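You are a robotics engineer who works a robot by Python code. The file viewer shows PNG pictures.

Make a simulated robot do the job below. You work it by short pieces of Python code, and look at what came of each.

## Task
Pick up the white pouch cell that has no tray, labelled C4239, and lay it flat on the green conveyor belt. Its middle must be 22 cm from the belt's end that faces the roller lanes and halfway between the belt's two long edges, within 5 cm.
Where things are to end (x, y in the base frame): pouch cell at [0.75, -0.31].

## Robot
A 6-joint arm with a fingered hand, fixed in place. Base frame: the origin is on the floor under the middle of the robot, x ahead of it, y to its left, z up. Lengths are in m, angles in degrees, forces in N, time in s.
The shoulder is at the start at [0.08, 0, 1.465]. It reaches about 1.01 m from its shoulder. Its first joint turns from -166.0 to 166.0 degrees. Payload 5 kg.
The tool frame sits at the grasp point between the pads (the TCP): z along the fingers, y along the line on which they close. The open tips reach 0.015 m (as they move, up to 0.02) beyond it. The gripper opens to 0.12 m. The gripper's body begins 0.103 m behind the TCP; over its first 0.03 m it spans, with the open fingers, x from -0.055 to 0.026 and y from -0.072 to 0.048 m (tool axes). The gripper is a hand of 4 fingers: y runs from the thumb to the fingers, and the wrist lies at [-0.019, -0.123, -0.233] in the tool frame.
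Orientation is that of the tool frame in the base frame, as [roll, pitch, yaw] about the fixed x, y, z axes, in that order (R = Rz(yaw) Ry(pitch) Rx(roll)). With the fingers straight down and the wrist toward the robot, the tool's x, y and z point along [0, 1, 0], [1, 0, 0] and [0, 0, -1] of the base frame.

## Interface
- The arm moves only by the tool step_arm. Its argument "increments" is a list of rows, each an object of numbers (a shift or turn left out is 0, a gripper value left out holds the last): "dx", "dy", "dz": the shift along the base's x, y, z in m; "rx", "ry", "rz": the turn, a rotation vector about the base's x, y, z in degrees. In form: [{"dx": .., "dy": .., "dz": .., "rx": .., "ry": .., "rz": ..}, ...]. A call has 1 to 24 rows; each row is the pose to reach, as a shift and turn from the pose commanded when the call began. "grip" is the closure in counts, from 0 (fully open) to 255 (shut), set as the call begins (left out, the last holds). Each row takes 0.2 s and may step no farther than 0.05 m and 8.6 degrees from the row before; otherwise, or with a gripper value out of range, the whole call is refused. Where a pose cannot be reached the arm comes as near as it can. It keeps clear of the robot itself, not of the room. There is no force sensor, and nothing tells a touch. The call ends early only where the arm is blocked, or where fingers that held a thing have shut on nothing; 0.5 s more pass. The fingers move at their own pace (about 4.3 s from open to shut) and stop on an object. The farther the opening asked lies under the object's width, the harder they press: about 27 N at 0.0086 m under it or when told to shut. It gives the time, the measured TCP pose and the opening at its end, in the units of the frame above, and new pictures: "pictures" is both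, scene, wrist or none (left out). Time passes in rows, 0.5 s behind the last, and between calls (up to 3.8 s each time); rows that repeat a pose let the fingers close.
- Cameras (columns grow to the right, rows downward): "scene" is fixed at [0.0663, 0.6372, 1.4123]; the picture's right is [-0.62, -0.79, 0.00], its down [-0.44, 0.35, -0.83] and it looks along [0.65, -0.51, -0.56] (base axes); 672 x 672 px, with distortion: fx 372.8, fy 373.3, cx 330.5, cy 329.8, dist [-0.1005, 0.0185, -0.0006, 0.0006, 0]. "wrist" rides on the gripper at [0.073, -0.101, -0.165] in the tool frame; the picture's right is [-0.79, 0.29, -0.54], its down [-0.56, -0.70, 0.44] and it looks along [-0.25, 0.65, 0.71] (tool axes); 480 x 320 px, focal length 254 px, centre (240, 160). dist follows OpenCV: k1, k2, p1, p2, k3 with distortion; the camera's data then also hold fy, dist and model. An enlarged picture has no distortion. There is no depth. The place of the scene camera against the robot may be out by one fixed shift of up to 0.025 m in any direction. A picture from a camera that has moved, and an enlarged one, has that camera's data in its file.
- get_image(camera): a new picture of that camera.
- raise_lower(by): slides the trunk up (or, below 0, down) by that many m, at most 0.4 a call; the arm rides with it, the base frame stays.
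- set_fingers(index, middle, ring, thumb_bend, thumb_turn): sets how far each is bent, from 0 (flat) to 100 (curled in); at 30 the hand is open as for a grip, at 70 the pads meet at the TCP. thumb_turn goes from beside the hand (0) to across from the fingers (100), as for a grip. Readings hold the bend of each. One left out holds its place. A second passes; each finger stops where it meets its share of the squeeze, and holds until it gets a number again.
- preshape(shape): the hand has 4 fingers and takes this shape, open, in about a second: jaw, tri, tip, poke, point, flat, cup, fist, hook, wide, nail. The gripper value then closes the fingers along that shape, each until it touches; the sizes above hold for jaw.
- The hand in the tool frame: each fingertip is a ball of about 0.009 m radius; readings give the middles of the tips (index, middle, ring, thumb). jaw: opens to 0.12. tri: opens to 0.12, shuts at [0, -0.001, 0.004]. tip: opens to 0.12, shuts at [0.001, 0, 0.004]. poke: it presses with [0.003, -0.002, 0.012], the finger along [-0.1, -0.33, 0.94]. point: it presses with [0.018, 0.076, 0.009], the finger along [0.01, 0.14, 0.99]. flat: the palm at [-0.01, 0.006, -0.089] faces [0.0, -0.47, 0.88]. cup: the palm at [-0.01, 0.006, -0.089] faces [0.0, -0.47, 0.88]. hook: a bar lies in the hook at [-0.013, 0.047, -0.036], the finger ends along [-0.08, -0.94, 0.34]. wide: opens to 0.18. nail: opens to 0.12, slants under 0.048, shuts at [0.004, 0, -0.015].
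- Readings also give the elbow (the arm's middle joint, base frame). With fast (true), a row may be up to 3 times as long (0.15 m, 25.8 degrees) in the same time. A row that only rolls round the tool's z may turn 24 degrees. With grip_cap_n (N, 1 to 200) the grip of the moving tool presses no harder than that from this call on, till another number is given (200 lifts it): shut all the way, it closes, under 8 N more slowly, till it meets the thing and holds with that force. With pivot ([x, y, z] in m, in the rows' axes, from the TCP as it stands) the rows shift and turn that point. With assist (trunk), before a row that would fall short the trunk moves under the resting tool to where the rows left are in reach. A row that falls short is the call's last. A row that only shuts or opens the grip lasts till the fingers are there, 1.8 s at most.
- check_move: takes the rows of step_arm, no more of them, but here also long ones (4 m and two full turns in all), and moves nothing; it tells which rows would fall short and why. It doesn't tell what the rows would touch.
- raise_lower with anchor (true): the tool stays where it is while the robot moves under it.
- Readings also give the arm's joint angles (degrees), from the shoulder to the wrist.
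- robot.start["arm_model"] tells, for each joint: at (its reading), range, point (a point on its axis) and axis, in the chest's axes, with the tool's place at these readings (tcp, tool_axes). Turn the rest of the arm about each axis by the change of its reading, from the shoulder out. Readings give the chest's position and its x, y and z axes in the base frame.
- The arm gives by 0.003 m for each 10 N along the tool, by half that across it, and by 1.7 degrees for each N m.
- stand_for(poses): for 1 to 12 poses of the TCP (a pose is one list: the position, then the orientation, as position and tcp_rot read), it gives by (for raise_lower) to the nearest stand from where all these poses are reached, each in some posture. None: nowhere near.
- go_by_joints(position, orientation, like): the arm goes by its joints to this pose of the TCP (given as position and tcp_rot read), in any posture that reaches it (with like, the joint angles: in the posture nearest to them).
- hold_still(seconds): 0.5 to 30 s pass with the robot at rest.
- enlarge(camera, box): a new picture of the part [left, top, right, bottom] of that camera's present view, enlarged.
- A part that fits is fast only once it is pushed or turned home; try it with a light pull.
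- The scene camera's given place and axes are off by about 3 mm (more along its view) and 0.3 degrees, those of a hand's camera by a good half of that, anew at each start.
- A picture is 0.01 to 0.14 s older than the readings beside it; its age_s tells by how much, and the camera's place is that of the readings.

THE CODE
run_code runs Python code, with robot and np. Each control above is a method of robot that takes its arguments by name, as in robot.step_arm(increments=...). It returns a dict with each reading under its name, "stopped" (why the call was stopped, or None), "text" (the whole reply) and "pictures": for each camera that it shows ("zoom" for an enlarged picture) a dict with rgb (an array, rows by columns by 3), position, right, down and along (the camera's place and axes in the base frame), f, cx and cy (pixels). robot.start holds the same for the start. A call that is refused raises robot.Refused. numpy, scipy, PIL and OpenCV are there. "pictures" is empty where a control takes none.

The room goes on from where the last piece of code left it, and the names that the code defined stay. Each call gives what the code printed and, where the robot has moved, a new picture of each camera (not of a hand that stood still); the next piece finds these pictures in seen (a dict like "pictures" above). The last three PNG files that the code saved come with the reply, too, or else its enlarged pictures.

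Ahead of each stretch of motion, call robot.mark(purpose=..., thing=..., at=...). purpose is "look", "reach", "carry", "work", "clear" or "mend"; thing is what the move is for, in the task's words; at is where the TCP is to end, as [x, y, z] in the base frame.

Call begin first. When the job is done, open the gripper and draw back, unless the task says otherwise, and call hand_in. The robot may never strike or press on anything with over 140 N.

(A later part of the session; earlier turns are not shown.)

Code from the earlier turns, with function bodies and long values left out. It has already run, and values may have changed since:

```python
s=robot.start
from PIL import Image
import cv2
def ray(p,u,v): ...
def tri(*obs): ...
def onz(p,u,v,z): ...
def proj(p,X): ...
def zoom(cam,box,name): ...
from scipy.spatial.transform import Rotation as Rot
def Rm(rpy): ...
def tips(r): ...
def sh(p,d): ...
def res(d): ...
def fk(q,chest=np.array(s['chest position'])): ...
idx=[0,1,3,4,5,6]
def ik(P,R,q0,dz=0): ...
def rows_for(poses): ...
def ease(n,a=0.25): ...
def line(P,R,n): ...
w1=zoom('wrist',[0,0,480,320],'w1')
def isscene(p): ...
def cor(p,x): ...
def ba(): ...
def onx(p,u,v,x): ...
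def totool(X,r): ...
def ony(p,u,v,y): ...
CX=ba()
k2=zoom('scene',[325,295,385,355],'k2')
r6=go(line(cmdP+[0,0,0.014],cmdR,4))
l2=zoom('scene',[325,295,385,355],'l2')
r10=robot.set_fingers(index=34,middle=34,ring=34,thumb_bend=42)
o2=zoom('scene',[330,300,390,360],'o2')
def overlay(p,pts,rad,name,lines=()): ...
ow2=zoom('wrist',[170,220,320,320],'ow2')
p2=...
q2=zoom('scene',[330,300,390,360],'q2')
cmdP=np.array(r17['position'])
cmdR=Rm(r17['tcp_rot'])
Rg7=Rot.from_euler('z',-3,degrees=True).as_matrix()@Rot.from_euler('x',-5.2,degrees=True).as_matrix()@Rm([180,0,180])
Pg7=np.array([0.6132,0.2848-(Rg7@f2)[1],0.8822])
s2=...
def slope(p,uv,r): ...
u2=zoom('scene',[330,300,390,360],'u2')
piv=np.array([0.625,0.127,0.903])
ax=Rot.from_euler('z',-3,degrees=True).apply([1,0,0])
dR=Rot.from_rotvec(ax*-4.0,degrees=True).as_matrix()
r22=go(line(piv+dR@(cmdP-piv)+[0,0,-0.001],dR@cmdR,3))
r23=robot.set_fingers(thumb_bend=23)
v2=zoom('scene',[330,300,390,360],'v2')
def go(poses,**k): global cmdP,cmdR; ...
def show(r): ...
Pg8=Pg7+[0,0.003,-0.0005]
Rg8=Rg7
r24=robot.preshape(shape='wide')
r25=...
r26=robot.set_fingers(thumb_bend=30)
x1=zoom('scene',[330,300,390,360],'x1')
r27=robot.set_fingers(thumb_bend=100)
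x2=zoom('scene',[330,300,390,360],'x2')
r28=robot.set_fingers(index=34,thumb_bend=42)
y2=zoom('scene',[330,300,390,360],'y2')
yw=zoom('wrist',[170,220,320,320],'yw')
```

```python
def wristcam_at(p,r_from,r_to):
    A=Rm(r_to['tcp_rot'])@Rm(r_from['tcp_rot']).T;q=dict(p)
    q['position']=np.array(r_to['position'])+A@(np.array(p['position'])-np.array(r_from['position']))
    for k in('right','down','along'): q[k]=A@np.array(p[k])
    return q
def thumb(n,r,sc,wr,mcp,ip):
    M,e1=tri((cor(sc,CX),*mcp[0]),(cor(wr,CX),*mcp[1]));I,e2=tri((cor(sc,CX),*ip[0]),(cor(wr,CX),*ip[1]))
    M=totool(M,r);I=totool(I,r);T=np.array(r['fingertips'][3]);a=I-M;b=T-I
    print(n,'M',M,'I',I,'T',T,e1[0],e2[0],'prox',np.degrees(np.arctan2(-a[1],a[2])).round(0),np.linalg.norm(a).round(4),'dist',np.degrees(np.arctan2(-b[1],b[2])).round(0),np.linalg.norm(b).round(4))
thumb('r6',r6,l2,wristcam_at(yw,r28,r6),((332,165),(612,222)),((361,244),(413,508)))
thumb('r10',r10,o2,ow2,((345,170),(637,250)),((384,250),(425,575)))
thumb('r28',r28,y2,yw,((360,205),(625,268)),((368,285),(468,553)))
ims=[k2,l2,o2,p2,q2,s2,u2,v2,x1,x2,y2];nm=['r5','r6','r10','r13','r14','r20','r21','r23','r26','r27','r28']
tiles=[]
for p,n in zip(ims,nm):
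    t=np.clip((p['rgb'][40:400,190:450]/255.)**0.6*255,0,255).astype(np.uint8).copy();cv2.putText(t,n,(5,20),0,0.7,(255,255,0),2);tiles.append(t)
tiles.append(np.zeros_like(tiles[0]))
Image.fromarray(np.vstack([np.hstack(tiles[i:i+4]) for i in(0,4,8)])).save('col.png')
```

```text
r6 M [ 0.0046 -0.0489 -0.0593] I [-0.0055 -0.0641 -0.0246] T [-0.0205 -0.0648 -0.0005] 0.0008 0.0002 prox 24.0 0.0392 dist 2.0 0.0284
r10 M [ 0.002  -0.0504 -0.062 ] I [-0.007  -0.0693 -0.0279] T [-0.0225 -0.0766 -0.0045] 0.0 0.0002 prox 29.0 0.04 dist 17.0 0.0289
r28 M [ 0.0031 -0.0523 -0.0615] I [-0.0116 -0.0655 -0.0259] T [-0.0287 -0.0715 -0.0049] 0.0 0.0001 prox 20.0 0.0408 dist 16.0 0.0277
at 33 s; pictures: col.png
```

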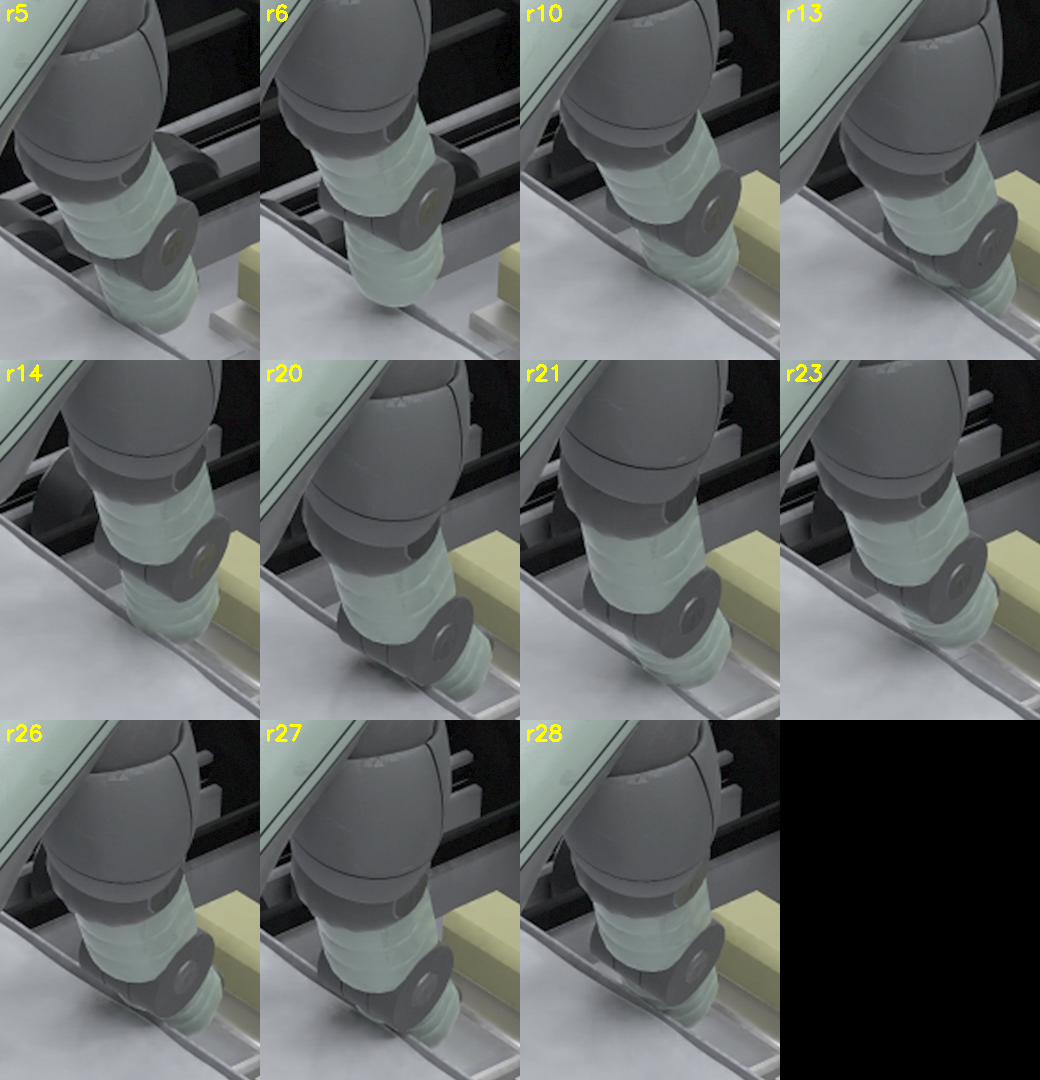

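```python
def look(tag):
    a=zoom('scene',[330,300,390,360],tag+'2');b=zoom('scene',[275,285,395,405],tag+'3');c=zoom('wrist',[170,220,320,320],tag+'w');return a,b,c
r29=robot.set_fingers(thumb_bend=50);show(r29)
L29=look('a')
```

```text
t 34.4 [0.6151, 0.1869, 0.8847] [-174.6, 0.2, 177.0] w 0.1648 [9.0, 14.0, 10.0, 12.0, 100.0] chest [-0.0014, -0.0006, 1.4652] stopped None
[[0.0121, 0.1036, -0.0175], [-0.016, 0.102, -0.0188], [-0.037, 0.1019, -0.025], [-0.0271, -0.0705, -0.0059]]
[[0.6085 0.2922 0.8923]
 [0.6365 0.2892 0.8939]
 [0.6574 0.2886 0.9001]
 [0.6385 0.1159 0.8973]]
at 34 s; pictures: scene, wrist, a2.png, a3.png, aw.png
```

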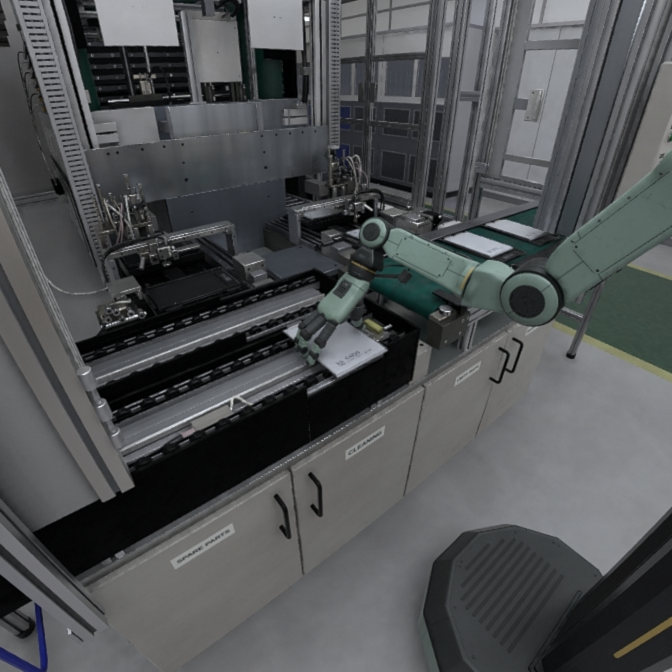

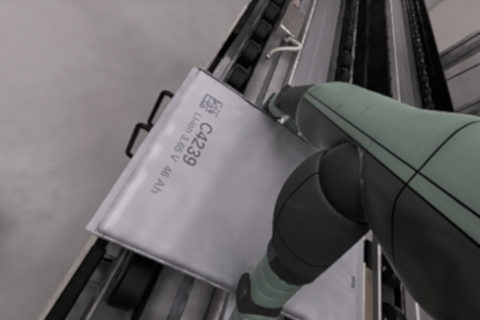

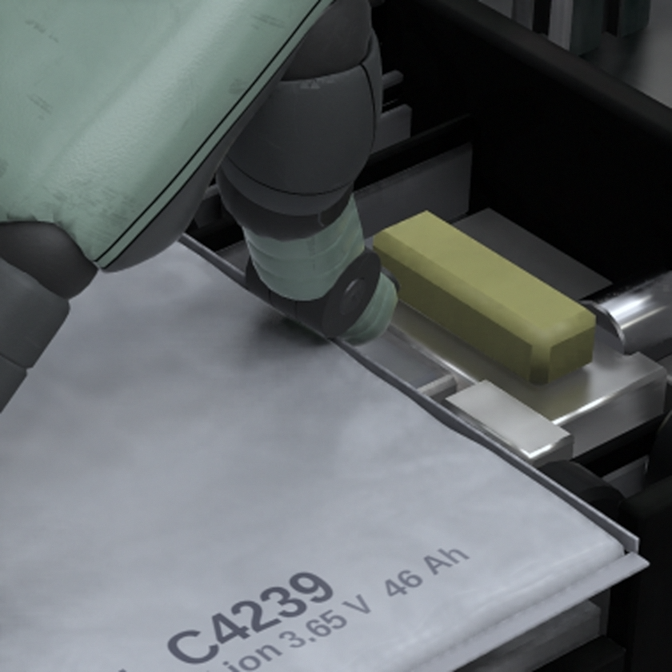

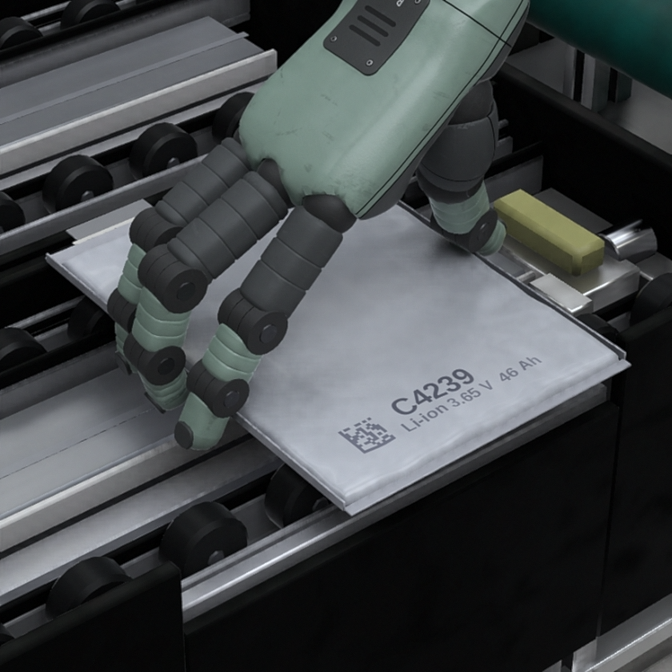

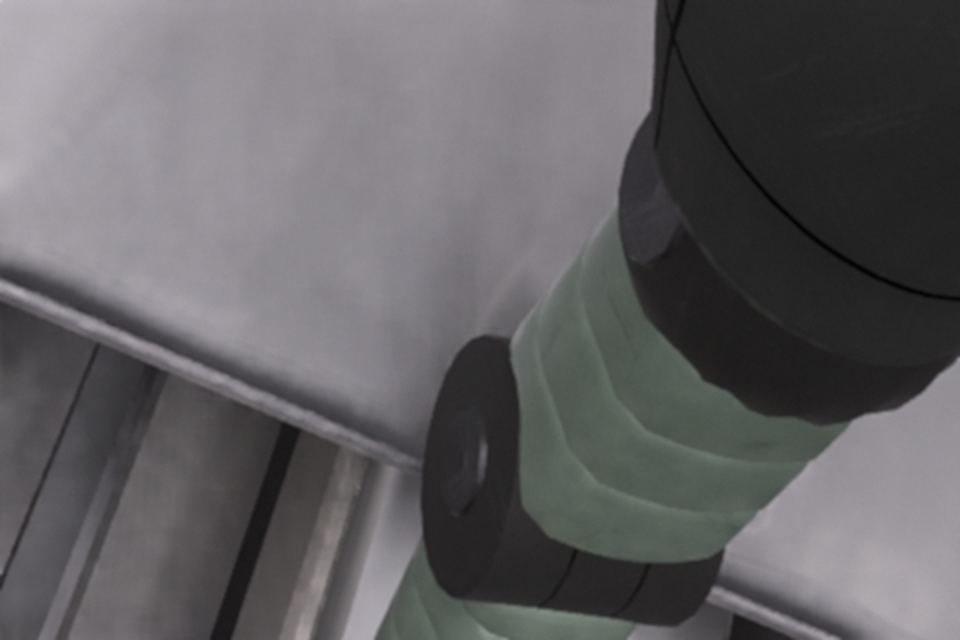

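```python
robot.mark(purpose='mend',thing='white pouch cell C4239',at=[0.627,0.192,0.883])
r30=robot.preshape(shape='wide');show(r30)
r31=go(line(cmdP+[0,0.004,0.001],cmdR,2),grip=0)
b1=zoom('scene',[275,285,395,405],'b1')
```

```text
t 35.3 [0.6149, 0.1884, 0.8829] [-174.6, 0.3, 177.2] w 0.1684 [7.0, 14.0, 10.0, 9.0, 100.0] chest [-0.001, -0.0001, 1.4651] stopped None
[[0.0124, 0.1072, -0.0211], [-0.0164, 0.1012, -0.0207], [-0.037, 0.1031, -0.0248], [-0.0274, -0.0761, -0.0088]]
[[0.6078 0.2976 0.8938]
 [0.6362 0.2902 0.8941]
 [0.6569 0.2914 0.8981]
 [0.6385 0.1122 0.899 ]]
t 35.7 [0.615, 0.1882, 0.8816] [-174.7, 0.0, 177.2] w 0.1788 [11.0, 15.0, 11.0, 0.0, 100.0] chest [-0.0008, 0.0002, 1.4651] stopped stopped in row 1: the held thing left the tool; the commanded pose is now the measured one
[[0.0093, 0.1025, -0.0207], [-0.0154, 0.0998, -0.0191], [-0.0361, 0.1009, -0.023], [-0.0048, -0.0987, -0.0183]]
[[0.6108 0.2925 0.8927]
 [0.6353 0.2885 0.8914]
 [0.6561 0.2889 0.8952]
 [0.6151 0.0915 0.9089]]
at 36 s; pictures: scene, wrist, b1.png
```

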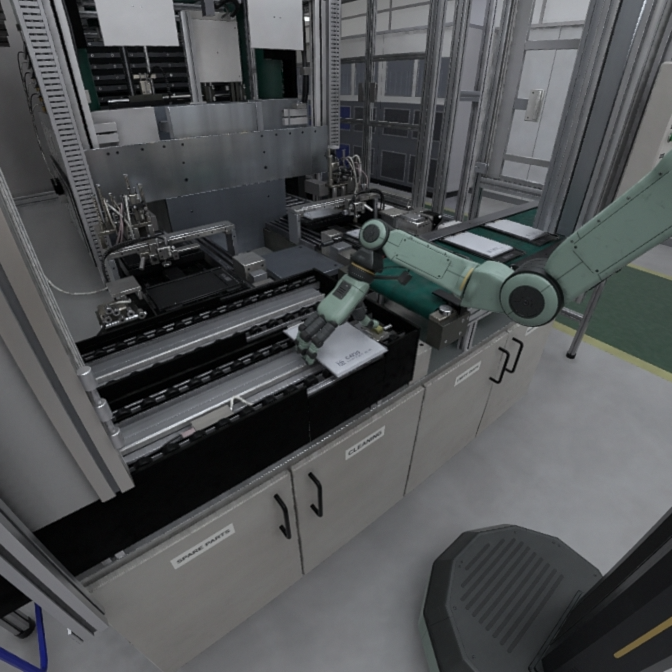

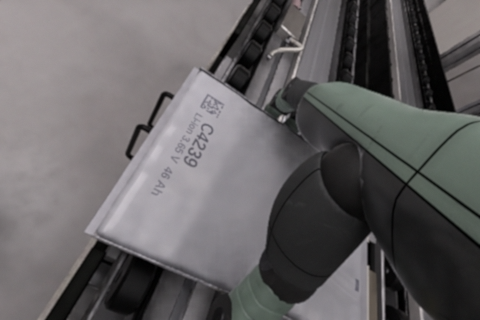

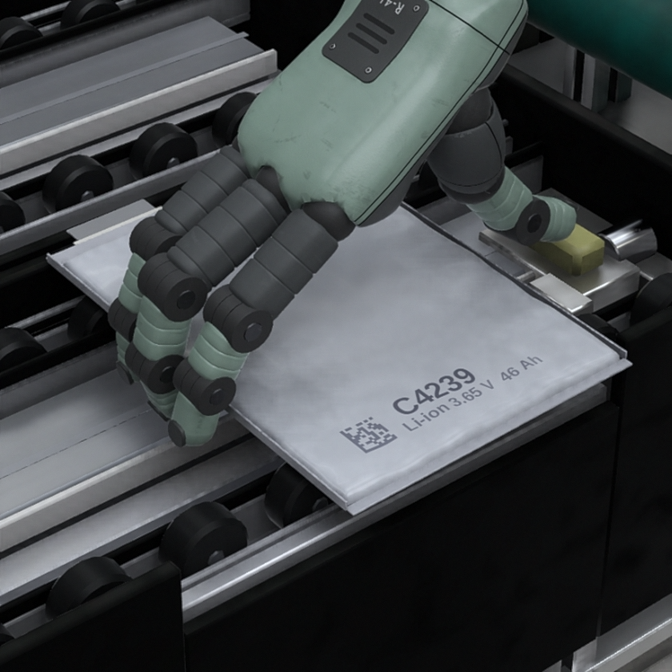

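```python
print('NL',onz(cor(b1,CX),351,514,.896),'NR',onz(cor(b1,CX),631,364,.8955),'FL',onz(cor(b1,CX),46,256,.905))
Rg9=Rot.from_euler('z',0.5,degrees=True).as_matrix()@Rot.from_euler('x',-5.8,degrees=True).as_matrix()@Rm([180,0,180])
f2=np.array([-0.014,0.099,-0.019])
Pg9=np.array([0.6245,0.2895-(Rg9@f2)[1],0.8835])
pl=line(Pg9,Rg9,4);pl=[(p+[0,b,0],R) for (p,R),b in zip(pl,(0.002,0.003,0.002,0))]
r32=go(pl)
r33=go([(cmdP,cmdR)],grip=255)
L33=look('c')
```

```text
NL [0.5286 0.2804 0.896 ] NR [0.5306 0.1299 0.8955] FL [0.7366 0.2852 0.905 ]
t 37.2 [0.6256, 0.1878, 0.8837] [-174.4, -0.4, -179.5] w 0.1795 [14.0, 16.0, 13.0, 0.0, 100.0] chest [-0.0005, -0.0, 1.4652] stopped None
[[0.0083, 0.098, -0.0197], [-0.0139, 0.0998, -0.0178], [-0.0352, 0.0993, -0.0228], [0.0001, -0.0998, -0.019]]
[[0.6165 0.2872 0.8938]
 [0.6387 0.289  0.8916]
 [0.66   0.2892 0.8965]
 [0.6266 0.0903 0.9123]]
t 39.5 [0.624, 0.1887, 0.8843] [-173.7, 0.1, -179.5] w 0.1699 [19.0, 19.0, 17.0, 0.0, 100.0] chest [-0.001, 0.0004, 1.4652] stopped None
[[0.0077, 0.0921, -0.0158], [-0.0135, 0.0937, -0.0149], [-0.0361, 0.0926, -0.017], [0.0008, -0.0771, -0.0029]]
[[0.6155 0.2819 0.8899]
 [0.6367 0.2836 0.8889]
 [0.6593 0.2829 0.8911]
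 [0.6238 0.1124 0.8956]]
at 39 s; pictures: scene, wrist, c2.png, c3.png, cw.png
```

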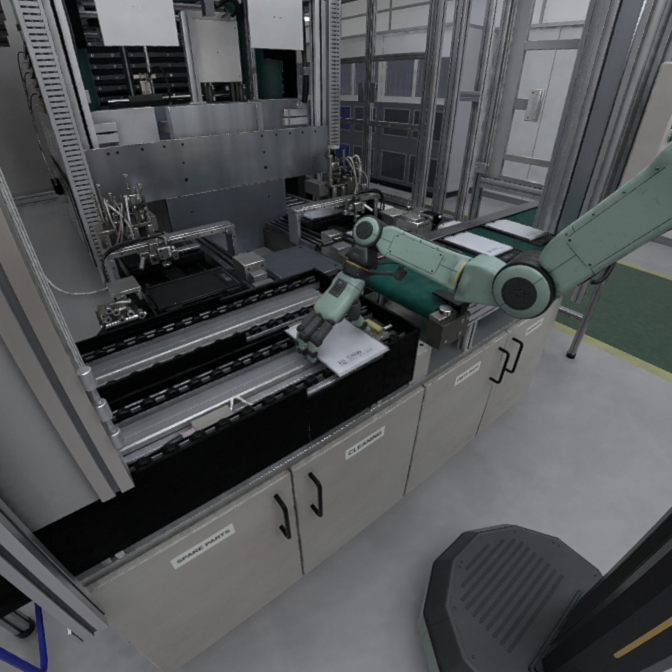

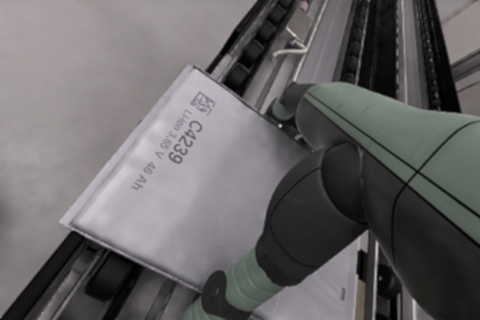

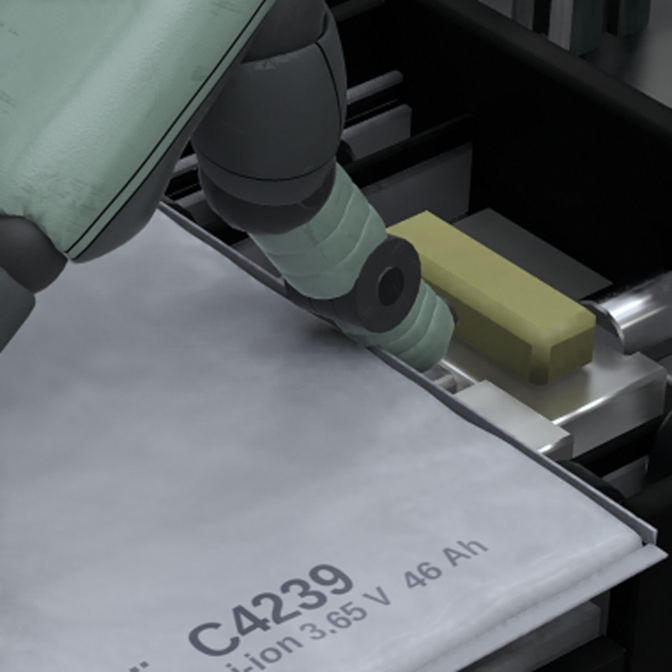

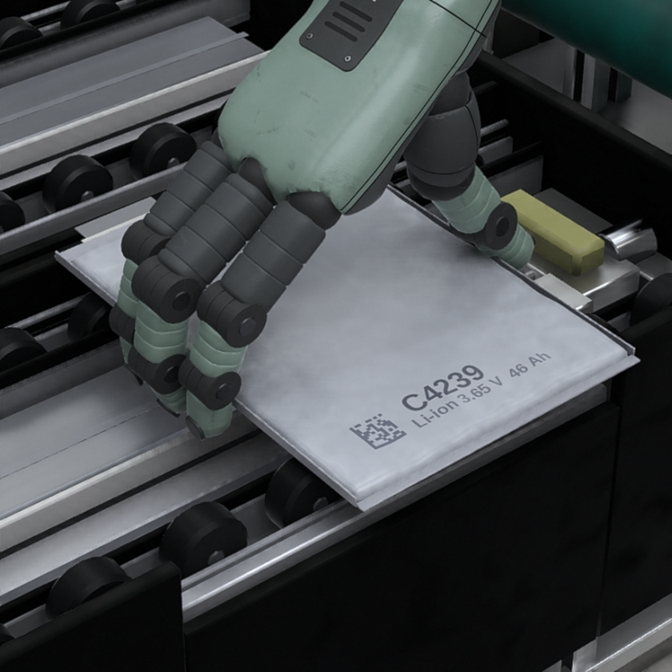

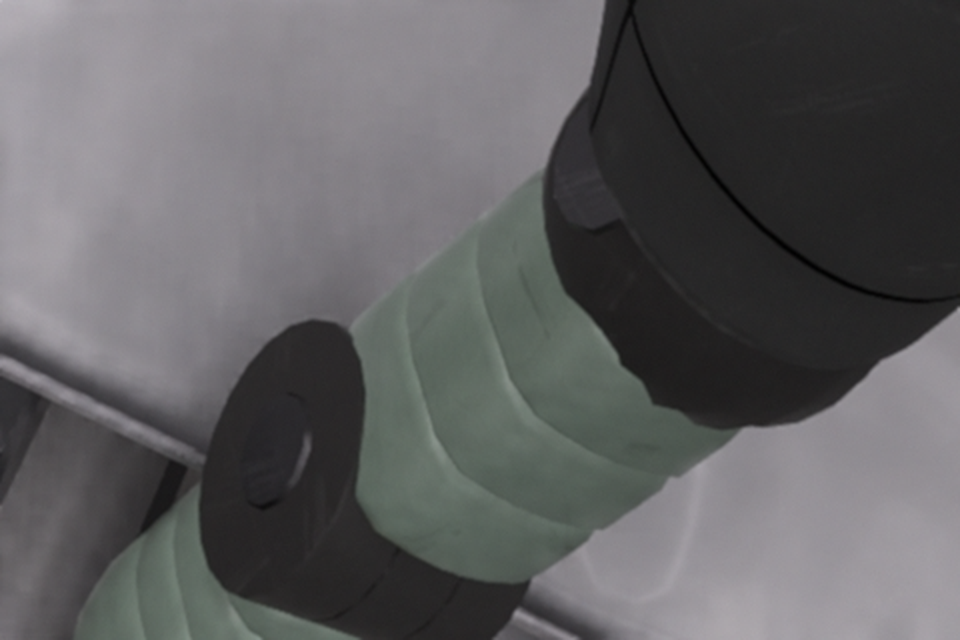

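```python
def projN(p,X):
    d=X-np.array(p['position']);z=d@p['along'];return np.stack([p['cx']+p['f']*(d@p['right'])/z,p['cy']+p['f']*(d@p['down'])/z],-1)
def topview(p,z,xr,yr,res=0.0005):
    xs=np.arange(xr[0],xr[1],res);ys=np.arange(yr[1],yr[0],-res);X,Y=np.meshgrid(xs,ys)
    uv=projN(cor(p,CX),np.stack([X,Y,np.full_like(X,z)],-1)).astype(np.float32)
    im=cv2.remap(np.ascontiguousarray(p['rgb']),uv[...,0],uv[...,1],cv2.INTER_CUBIC)
    im=np.clip((im/255.)**0.7*255,0,255).astype(np.uint8)
    for x in np.arange(np.ceil(xr[0]*50)/50,xr[1],0.02):
        u=int((x-xr[0])/res);cv2.line(im,(u,0),(u,8),(255,255,0),1);cv2.putText(im,f'{x*100:.0f}',(u-8,20),0,0.35,(255,255,0),1)
    for y in np.arange(np.ceil(yr[0]*50)/50,yr[1],0.02):
        v=int((yr[1]-y)/res);cv2.line(im,(0,v),(8,v),(255,255,0),1);cv2.putText(im,f'{y*100:.0f}',(10,v+4),0,0.35,(255,255,0),1)
    return im
ln=zoom('scene',[170,310,320,460],'ln')
lw_=zoom('wrist',[170,0,335,110],'lw_')
A=topview(ln,0.86,(.52,.78),(.24,.52));B=topview(w1,0.86,(.52,.78),(.24,.52))
Image.fromarray(np.hstack([A,B])).save('tv.png')
```

```text
at 39 s; pictures: ln.png, lw_.png, tv.png
```

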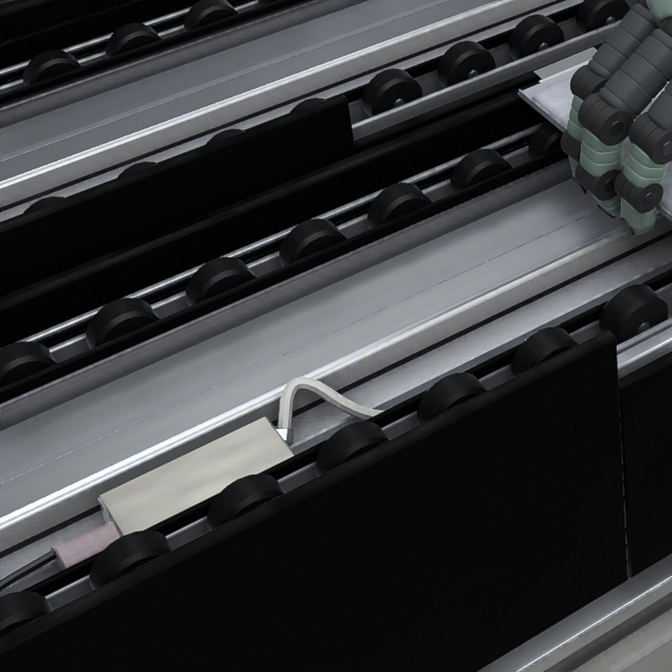

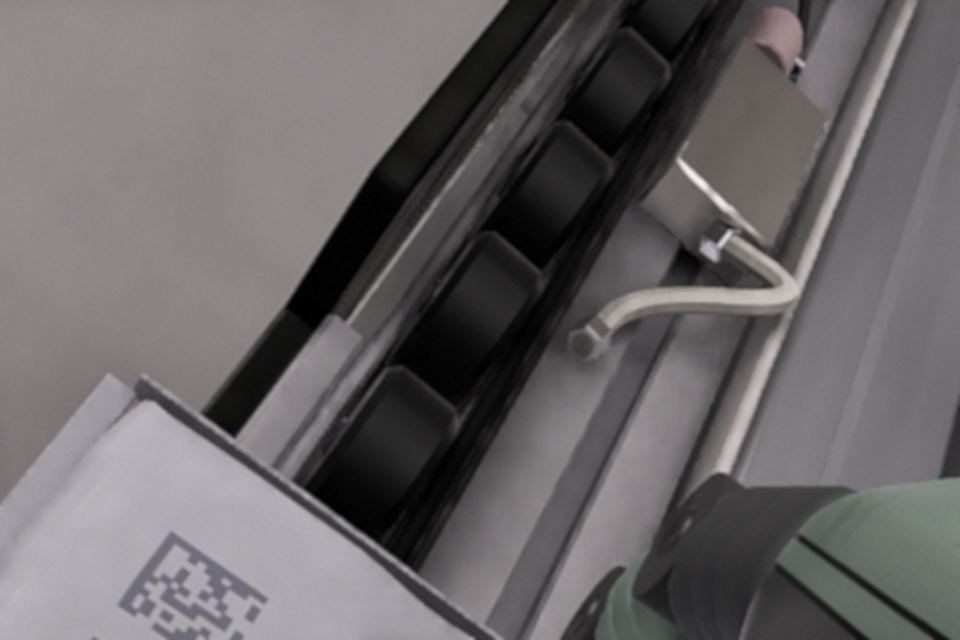

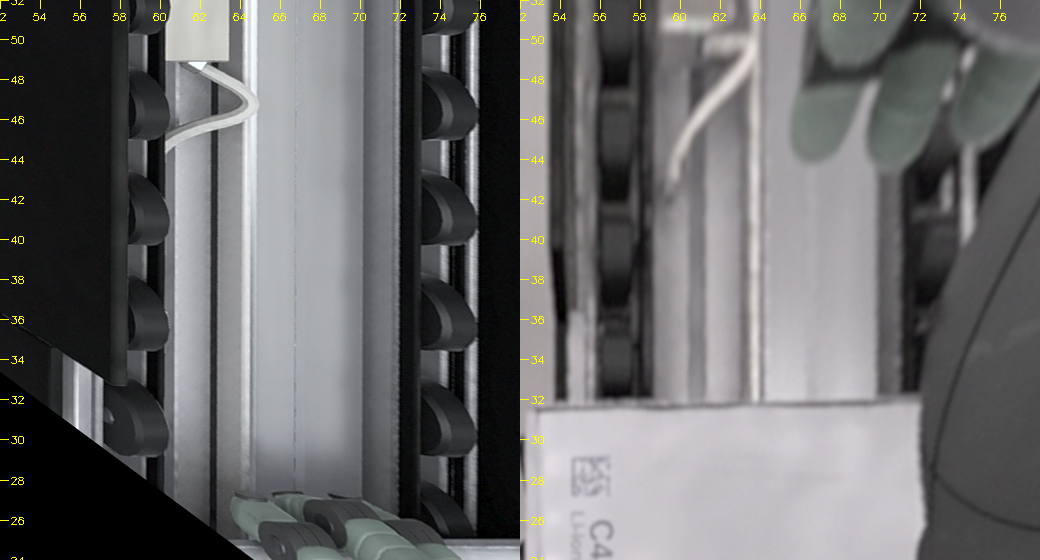

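```python
def RJ(beta,yaw=0): return Rot.from_euler('z',yaw,degrees=True).as_matrix()@Rot.from_euler('x',-(90-beta),degrees=True).as_matrix()@Rm([180,0,180])
np.set_printoptions(precision=3,suppress=True,linewidth=170)
q0=r33['joint angles'];print(q0,r33['chest position'],r33['trunk travel left (down, up)'])
for yaw in(0,10,20):
 for beta in(20,30):
  for dz in(-0.1,-0.15,-0.2,-0.25,-0.3):
    out=[]
    for P in([0.632,0.30,0.89],[0.632,0.245,0.895],[0.632,0.245,1.0],[0.75,-0.27,0.93]):
        q,e,pts=ik(np.array(P),RJ(beta,yaw),[-20,45,0,40,-20,-90,-80],dz);out.append((q[idx].round(0).astype(int).tolist(),round(e,3)))
    print(yaw,beta,dz,*out)
S=cor(s['pictures']['scene'],CX)
for x in(0.45,0.5,0.53): print(onx(S,133,487,x),onx(S,85,375,x),onx(S,5,180,x))
```

```text
[-9.2, 28.6, 0.0, 68.5, 30.4, -91.5, -78.9] [-0.001, 0.0004, 1.4652] [-0.744, 0.096]
0 20 -0.1 ([-40, 64, 12, -25, -94, -49], np.float64(0.033)) ([-37, 64, 12, -26, -95, -52], np.float64(0.008)) ([-36, 60, 37, -29, -115, -62], np.float64(0.003)) ([8, 55, 36, -33, -86, -97], np.float64(0.0))
0 20 -0.15 ([-40, 68, 12, -25, -98, -50], np.float64(0.021)) ([-36, 60, 27, -27, -106, -57], np.float64(0.0)) ([-36, 68, 28, -29, -115, -61], np.float64(0.019)) ([8, 54, 45, -33, -94, -101], np.float64(0.0))
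0 20 -0.2 ([-40, 71, 12, -25, -103, -52], np.float64(0.011)) ([-36, 59, 38, -29, -115, -62], np.float64(0.001)) ([-36, 76, 18, -29, -115, -60], np.float64(0.029)) ([8, 56, 51, -33, -100, -105], np.float64(0.0))
0 20 -0.25 ([-40, 75, 12, -26, -107, -53], np.float64(0.003)) ([-36, 67, 29, -29, -115, -61], np.float64(0.018)) ([-36, 87, 2, -27, -111, -58], np.float64(0.03)) ([8, 58, 54, -34, -105, -109], np.float64(0.0))
0 20 -0.3 ([-40, 75, 20, -27, -115, -57], np.float64(0.001)) ([-36, 75, 19, -29, -115, -60], np.float64(0.028)) ([-36, 91, 2, -28, -115, -60], np.float64(0.03)) ([8, 61, 56, -35, -109, -112], np.float64(0.0))
0 30 -0.1 ([-38, 65, 12, -18, -91, -51], np.float64(0.01)) ([-34, 53, 38, -19, -104, -59], np.float64(0.0)) ([-34, 58, 45, -21, -115, -63], np.float64(0.015)) ([11, 56, 38, -23, -89, -101], np.float64(0.0))
0 30 -0.15 ([-38, 65, 21, -18, -100, -53], np.float64(0.0)) ([-34, 53, 47, -20, -112, -62], np.float64(0.0)) ([-34, 66, 35, -21, -115, -62], np.float64(0.034)) ([11, 56, 45, -23, -97, -104], np.float64(0.0))
0 30 -0.2 ([-38, 63, 34, -19, -110, -57], np.float64(0.0)) ([-34, 57, 46, -21, -115, -63], np.float64(0.013)) ([-34, 75, 24, -21, -115, -61], np.float64(0.045)) ([11, 58, 50, -23, -103, -107], np.float64(0.0))
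0 30 -0.25 ([-38, 66, 36, -20, -115, -59], np.float64(0.005)) ([-34, 65, 36, -21, -115, -62], np.float64(0.032)) ([-34, 84, 14, -20, -115, -61], np.float64(0.048)) ([11, 61, 53, -24, -108, -109], np.float64(0.0))
0 30 -0.3 ([-38, 73, 27, -20, -115, -58], np.float64(0.017)) ([-34, 74, 25, -21, -115, -61], np.float64(0.044)) ([-34, 93, 2, -20, -113, -60], np.float64(0.045)) ([11, 65, 54, -25, -112, -111], np.float64(0.0))
10 20 -0.1 ([-42, 63, 12, -28, -92, -56], np.float64(0.017)) ([-38, 53, 33, -29, -102, -64], np.float64(0.0)) ([-38, 54, 47, -32, -115, -72], np.float64(0.009)) ([8, 47, 52, -31, -88, -110], np.float64(0.0))
10 20 -0.15 ([-42, 67, 12, -28, -96, -57], np.float64(0.004)) ([-38, 52, 44, -31, -110, -69], np.float64(0.0)) ([-38, 62, 38, -33, -115, -72], np.float64(0.031)) ([8, 48, 58, -31, -94, -114], np.float64(0.0))
10 20 -0.2 ([-42, 63, 29, -29, -108, -64], np.float64(0.0)) ([-38, 54, 48, -32, -115, -72], np.float64(0.007)) ([-38, 72, 26, -32, -115, -70], np.float64(0.045)) ([8, 50, 63, -32, -100, -117], np.float64(0.0))
10 20 -0.25 ([-42, 63, 36, -31, -115, -68], np.float64(0.001)) ([-38, 61, 39, -33, -115, -72], np.float64(0.029)) ([-38, 81, 14, -31, -115, -69], np.float64(0.05)) ([8, 53, 66, -32, -105, -120], np.float64(0.0))
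10 20 -0.3 ([-41, 71, 27, -31, -115, -67], np.float64(0.015)) ([-38, 71, 27, -32, -115, -70], np.float64(0.044)) ([-37, 91, 2, -30, -113, -67], np.float64(0.049)) ([8, 56, 67, -33, -109, -123], np.float64(0.0))
10 30 -0.1 ([-39, 59, 25, -20, -95, -61], np.float64(0.0)) ([-35, 48, 49, -22, -105, -69], np.float64(0.0)) ([-35, 53, 53, -24, -115, -73], np.float64(0.02)) ([11, 50, 51, -21, -92, -113], np.float64(0.0))
10 30 -0.15 ([-39, 56, 39, -21, -106, -65], np.float64(0.0)) ([-35, 48, 56, -23, -113, -72], np.float64(0.0)) ([-35, 61, 44, -24, -115, -72], np.float64(0.042)) ([11, 51, 56, -22, -98, -116], np.float64(0.0))
10 30 -0.2 ([-39, 57, 46, -22, -113, -68], np.float64(0.0)) ([-35, 53, 54, -24, -115, -73], np.float64(0.017)) ([-35, 72, 30, -23, -115, -71], np.float64(0.057)) ([11, 53, 60, -22, -104, -118], np.float64(0.0))
10 30 -0.25 ([-39, 62, 42, -22, -115, -68], np.float64(0.013)) ([-35, 60, 45, -24, -115, -72], np.float64(0.04)) ([-35, 82, 18, -22, -115, -70], np.float64(0.062)) ([11, 56, 63, -23, -109, -120], np.float64(0.0))
10 30 -0.3 ([-39, 71, 32, -22, -115, -68], np.float64(0.028)) ([-35, 71, 31, -23, -115, -71], np.float64(0.056)) ([-35, 93, 2, -21, -111, -68], np.float64(0.06)) ([11, 60, 64, -23, -113, -122], np.float64(0.0))
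20 20 -0.1 ([-43, 59, 20, -30, -93, -65], np.float64(0.0)) ([-39, 45, 48, -32, -104, -76], np.float64(0.0)) ([-39, 48, 60, -35, -115, -84], np.float64(0.01)) ([9, 41, 63, -29, -87, -122], np.float64(0.0))
20 20 -0.15 ([-43, 54, 38, -31, -104, -72], np.float64(0.0)) ([-39, 46, 56, -33, -111, -80], np.float64(0.0)) ([-39, 53, 55, -37, -115, -85], np.float64(0.035)) ([9, 42, 68, -29, -93, -125], np.float64(0.0))
20 20 -0.2 ([-43, 55, 46, -33, -111, -76], np.float64(0.0)) ([-39, 48, 60, -35, -115, -84], np.float64(0.007)) ([-39, 62, 44, -37, -115, -83], np.float64(0.057)) ([9, 45, 72, -29, -99, -128], np.float64(0.0))
20 20 -0.25 ([-43, 58, 47, -34, -115, -79], np.float64(0.009)) ([-39, 53, 56, -37, -115, -85], np.float64(0.033)) ([-39, 76, 24, -34, -115, -79], np.float64(0.069)) ([9, 48, 75, -29, -104, -131], np.float64(0.0))
20 20 -0.3 ([-43, 65, 38, -34, -115, -78], np.float64(0.028)) ([-39, 61, 46, -37, -115, -84], np.float64(0.055)) ([-39, 91, 2, -32, -110, -75], np.float64(0.069)) ([9, 52, 77, -30, -108, -134], np.float64(0.0))
20 30 -0.1 ([-40, 51, 41, -22, -100, -72], np.float64(0.0)) ([-36, 43, 57, -23, -106, -79], np.float64(0.0)) ([-36, 48, 63, -26, -115, -84], np.float64(0.021)) ([12, 45, 60, -19, -92, -125], np.float64(0.0))
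20 30 -0.15 ([-40, 51, 50, -23, -108, -76], np.float64(0.0)) ([-36, 44, 64, -24, -113, -82], np.float64(0.0)) ([-36, 55, 57, -27, -115, -84], np.float64(0.047)) ([12, 47, 65, -20, -99, -127], np.float64(0.0))
20 30 -0.2 ([-40, 52, 55, -24, -114, -78], np.float64(0.0)) ([-36, 48, 63, -25, -115, -84], np.float64(0.018)) ([-36, 65, 42, -26, -115, -82], np.float64(0.067)) ([12, 49, 68, -20, -104, -129], np.float64(0.0))
20 30 -0.25 ([-40, 58, 51, -25, -115, -79], np.float64(0.02)) ([-36, 54, 57, -27, -115, -84], np.float64(0.045)) ([-36, 79, 24, -24, -115, -79], np.float64(0.077)) ([12, 53, 70, -21, -109, -131], np.float64(0.0))
20 30 -0.3 ([-40, 66, 40, -25, -115, -78], np.float64(0.038)) ([-36, 64, 44, -26, -115, -82], np.float64(0.066)) ([-36, 89, 12, -23, -115, -78], np.float64(0.078)) ([12, 57, 71, -21, -114, -133], np.float64(0.0))
[0.45  0.695 0.976] [0.45  0.686 1.168] [0.45  0.681 1.364]
[0.5   0.7   0.919] [0.5   0.689 1.136] [0.5   0.685 1.358]
[0.53  0.703 0.885] [0.53  0.692 1.117] [0.53  0.687 1.354]
at 39 s; pictures: none, as the robot has not moved
```

```python
np.set_printoptions(precision=4,suppress=True,linewidth=170)
for P,b,dz in[([0.6316,0.275,0.935],42,0),([0.6316,0.275,0.935],42,-0.13),([0.6316,0.275,0.935],42,-0.14),([0.6316,0.292,0.904],30,-0.13),([0.6316,0.29,0.904],27,-0.14),([0.6316,0.24,0.90],20,-0.14),([0.6316,0.23,0.93],20,-0.14),([0.6316,0.22,0.96],18,-0.14),([0.6316,0.2,0.98],15,-0.14),([0.67,0.1,1.0],15,-0.14),([0.70,-0.05,1.0],15,-0.14)]:
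    q,e,pts=ik(np.array(P),RJ(b),[-20,45,0,40,-20,-90,-80],dz);print(P,b,dz,q[idx].round(0),round(e,4),pts[3])
robot.mark(purpose='mend',thing='white pouch cell C4239',at=[0.6316,0.29,0.904])
r34=go([(cmdP,cmdR)],grip=0)
if r34['fingertips'][3][1]<-0.09:
    r35=go(line([0.629,0.215,0.935],RJ(76),4))
d1=zoom('scene',[255,255,405,405],'d1')
```

```text
[0.6316, 0.275, 0.935] 42 0 [-33.  51.  36.  -9. -93. -57.] 0.0 [0.3669 0.1836 1.2376]
[0.6316, 0.275, 0.935] 42 -0.13 [ -33.   52.   57.  -10. -114.  -61.] 0.0 [0.3693 0.1851 1.1119]
[0.6316, 0.275, 0.935] 42 -0.14 [ -33.   52.   57.  -10. -115.  -61.] 0.0012 [0.3712 0.1864 1.1055]
[0.6316, 0.292, 0.904] 30 -0.13 [ -37.   62.   26.  -19. -102.  -54.] 0.0 [0.3814 0.2279 1.1774]
[0.6316, 0.29, 0.904] 27 -0.14 [-38.  66.  17. -21. -99. -53.] 0.0 [0.3876 0.2377 1.1968]
[0.6316, 0.24, 0.9] 20 -0.14 [ -36.   59.   29.  -27. -107.  -57.] 0.0 [0.3781 0.2174 1.1475]
[0.6316, 0.23, 0.93] 20 -0.14 [ -36.   56.   40.  -29. -114.  -62.] 0.0 [0.3726 0.2082 1.1283]
[0.6316, 0.22, 0.96] 18 -0.14 [ -35.   59.   37.  -31. -115.  -63.] 0.0105 [0.3813 0.2121 1.1463]
[0.6316, 0.2, 0.98] 15 -0.14 [ -34.   61.   32.  -34. -115.  -64.] 0.0219 [0.3906 0.212  1.163 ]
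[0.67, 0.1, 1.0] 15 -0.14 [ -26.   57.   45.  -39. -115.  -77.] 0.0283 [0.4062 0.1553 1.132 ]
[0.7, -0.05, 1.0] 15 -0.14 [ -13.   48.   65.  -42. -115.  -95.] 0.0048 [0.4008 0.0717 1.0805]
t 44.8 [0.6237, 0.1893, 0.8842] [-173.9, 0.2, -179.7] w 0.1739 [18.0, 17.0, 13.0, 0.0, 100.0] chest [0.0005, 0.0012, 1.4646] stopped None
[[0.0075, 0.0933, -0.0156], [-0.0136, 0.0959, -0.0175], [-0.0363, 0.0985, -0.0212], [0.0009, -0.0825, -0.0082]]
[[0.6157 0.2837 0.8898]
 [0.6368 0.2866 0.8915]
 [0.6594 0.2897 0.8949]
 [0.6232 0.1081 0.9011]]
at 45 s; pictures: scene, wrist, d1.png
```

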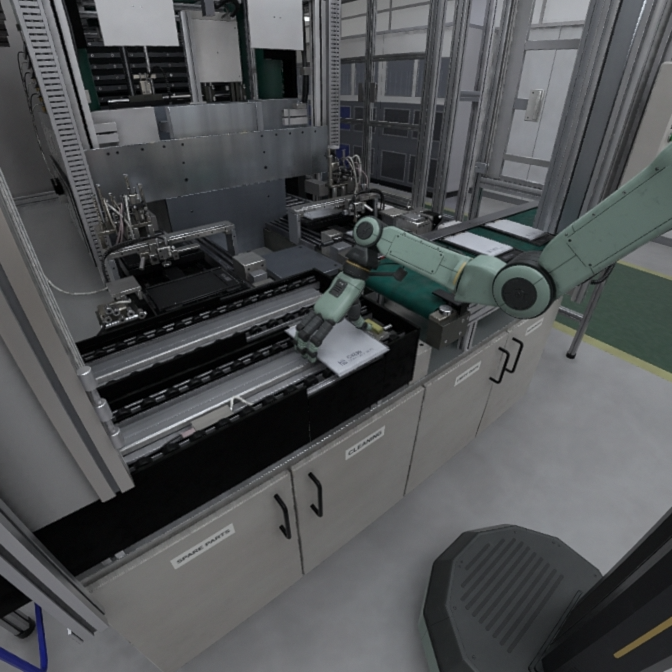

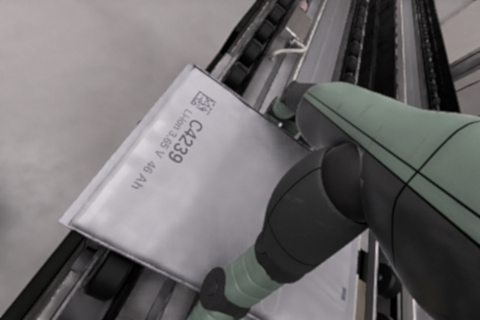

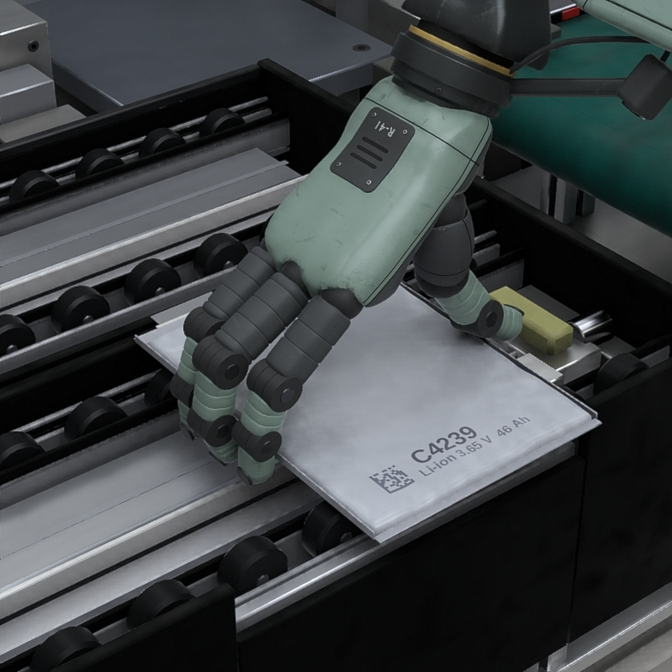

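```python
r35=go([(cmdP+[0,0.003,0.001],cmdR),(cmdP+[0,0.006,0.008],cmdR),(cmdP+[0.001,0.012,0.024],cmdR),(cmdP+[0.003,0.024,0.046],RJ(82)),(cmdP+[0.004,0.032,0.058],RJ(79))],grip=0)
if r35['stopped']:
    r35=go(line([0.6285,0.221,0.942],RJ(79),5),grip=0)
r36=robot.preshape(shape='jaw');show(r36)
d1=zoom('scene',[255,255,405,405],'d1')
```

```text
t 48.4 [0.626, 0.2226, 0.9411] [-169.1, 0.1, 180.0] w 0.1791 [15.0, 16.0, 12.0, 0.0, 100.0] chest [0.001, -0.0003, 1.4636] stopped None
[[0.0074, 0.0978, -0.0187], [-0.0141, 0.0989, -0.0188], [-0.0364, 0.0988, -0.023], [-0.0001, -0.0994, -0.0186]]
[[0.6186 0.3222 0.941 ]
 [0.6401 0.3233 0.9409]
 [0.6624 0.324  0.9451]
 [0.626  0.1285 0.9782]]
t 49.3 [0.6264, 0.223, 0.941] [-169.1, 0.1, -179.9] w 0.1172 [31.0, 28.0, 29.0, 23.0, 100.0] chest [0.001, -0.0, 1.4637] stopped None
[[0.0071, 0.0662, 0.0047], [-0.0141, 0.0734, 0.0038], [-0.0358, 0.0721, -0.0009], [0.0009, -0.0712, 0.0025]]
[[0.6192 0.2871 0.9239]
 [0.6404 0.2944 0.9234]
 [0.6621 0.294  0.9283]
 [0.6256 0.1526 0.952 ]]
at 49 s; pictures: scene, wrist, d1.png
```

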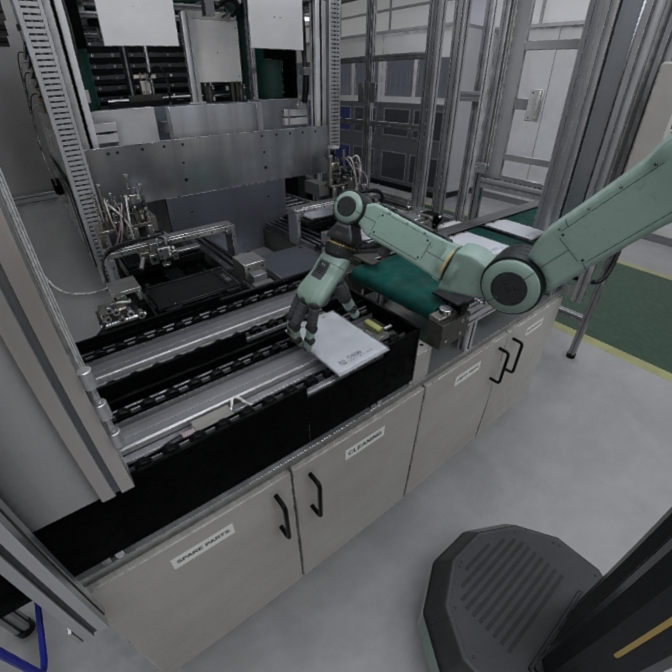

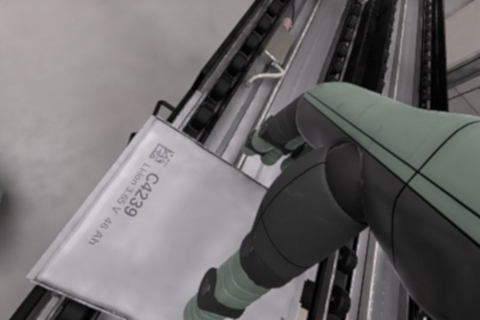

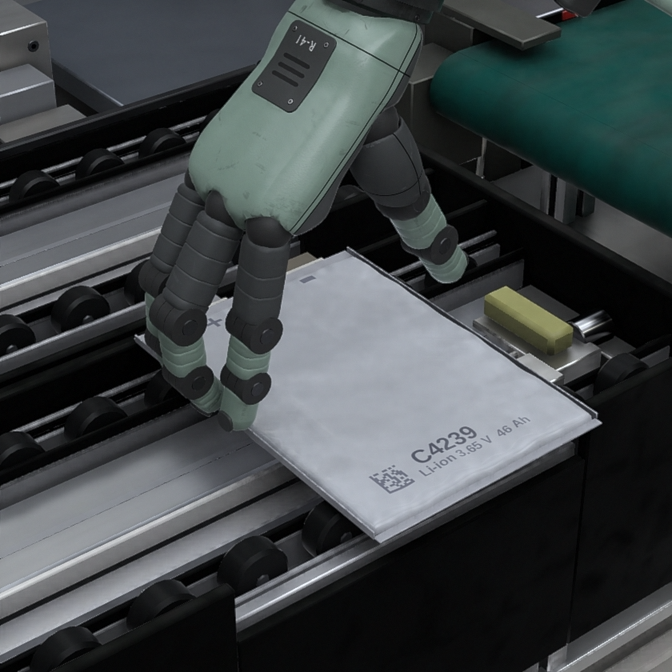

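```python
n=13;us=ease(n);P0=cmdP.copy();P1=np.array([0.6316,0.283,0.932])
pl=[(P0+(P1-P0)*np.array([u,1-(1-u)**1.4,u**3]),RJ(79+(42-79)*u)) for u in us]
c=robot.check_move(increments=rows_for(pl));print(c['text'])
if 'every row is in reach' in c['text']:
    r37=go(pl,grip=185)
    r38=robot.raise_lower(by=-0.13,anchor=True);show(r38);print(r38['joint angles'])
    e1=zoom('scene',[235,270,345,380],'e1');ew=zoom('wrist',[150,110,330,230],'ew')
```

```text
every row is in reach
fingertips at the last pose, as now bent (base frame): [[0.624, 0.323, 0.88], [0.645, 0.33, 0.876], [0.667, 0.332, 0.88], [0.63, 0.234, 0.984]]
t 52.4 [0.6316, 0.283, 0.9322] [-132.2, 0.3, -179.9] w 0.0328 [59.0, 59.0, 59.0, 60.0, 100.0] chest [0.0011, -0.0001, 1.4637] stopped None
[[0.0084, 0.0249, 0.0052], [-0.0138, 0.025, 0.005], [-0.0361, 0.0267, -0.0005], [0.0013, -0.0257, 0.0037]]
[[0.6233 0.2959 0.9102]
 [0.6455 0.2961 0.9104]
 [0.6678 0.3014 0.9129]
 [0.6302 0.263  0.9487]]
t 54.8 [0.6315, 0.2834, 0.9332] [-131.9, -0.1, -179.9] w 0.0328 [59.0, 59.0, 59.0, 60.0, 100.0] chest [-0.0009, 0.0005, 1.3348] stopped None
[[0.0084, 0.0249, 0.0052], [-0.0138, 0.025, 0.005], [-0.0361, 0.0267, -0.0005], [0.0013, -0.0257, 0.0037]]
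[[0.623  0.2961 0.9112]
 [0.6452 0.2964 0.9112]
 [0.6675 0.3017 0.9136]
 [0.6303 0.2635 0.9499]]
[-33.3, 52.4, 0.0, 54.7, -9.9, -112.9, -60.3]
at 55 s; pictures: scene, wrist, e1.png, ew.png
```

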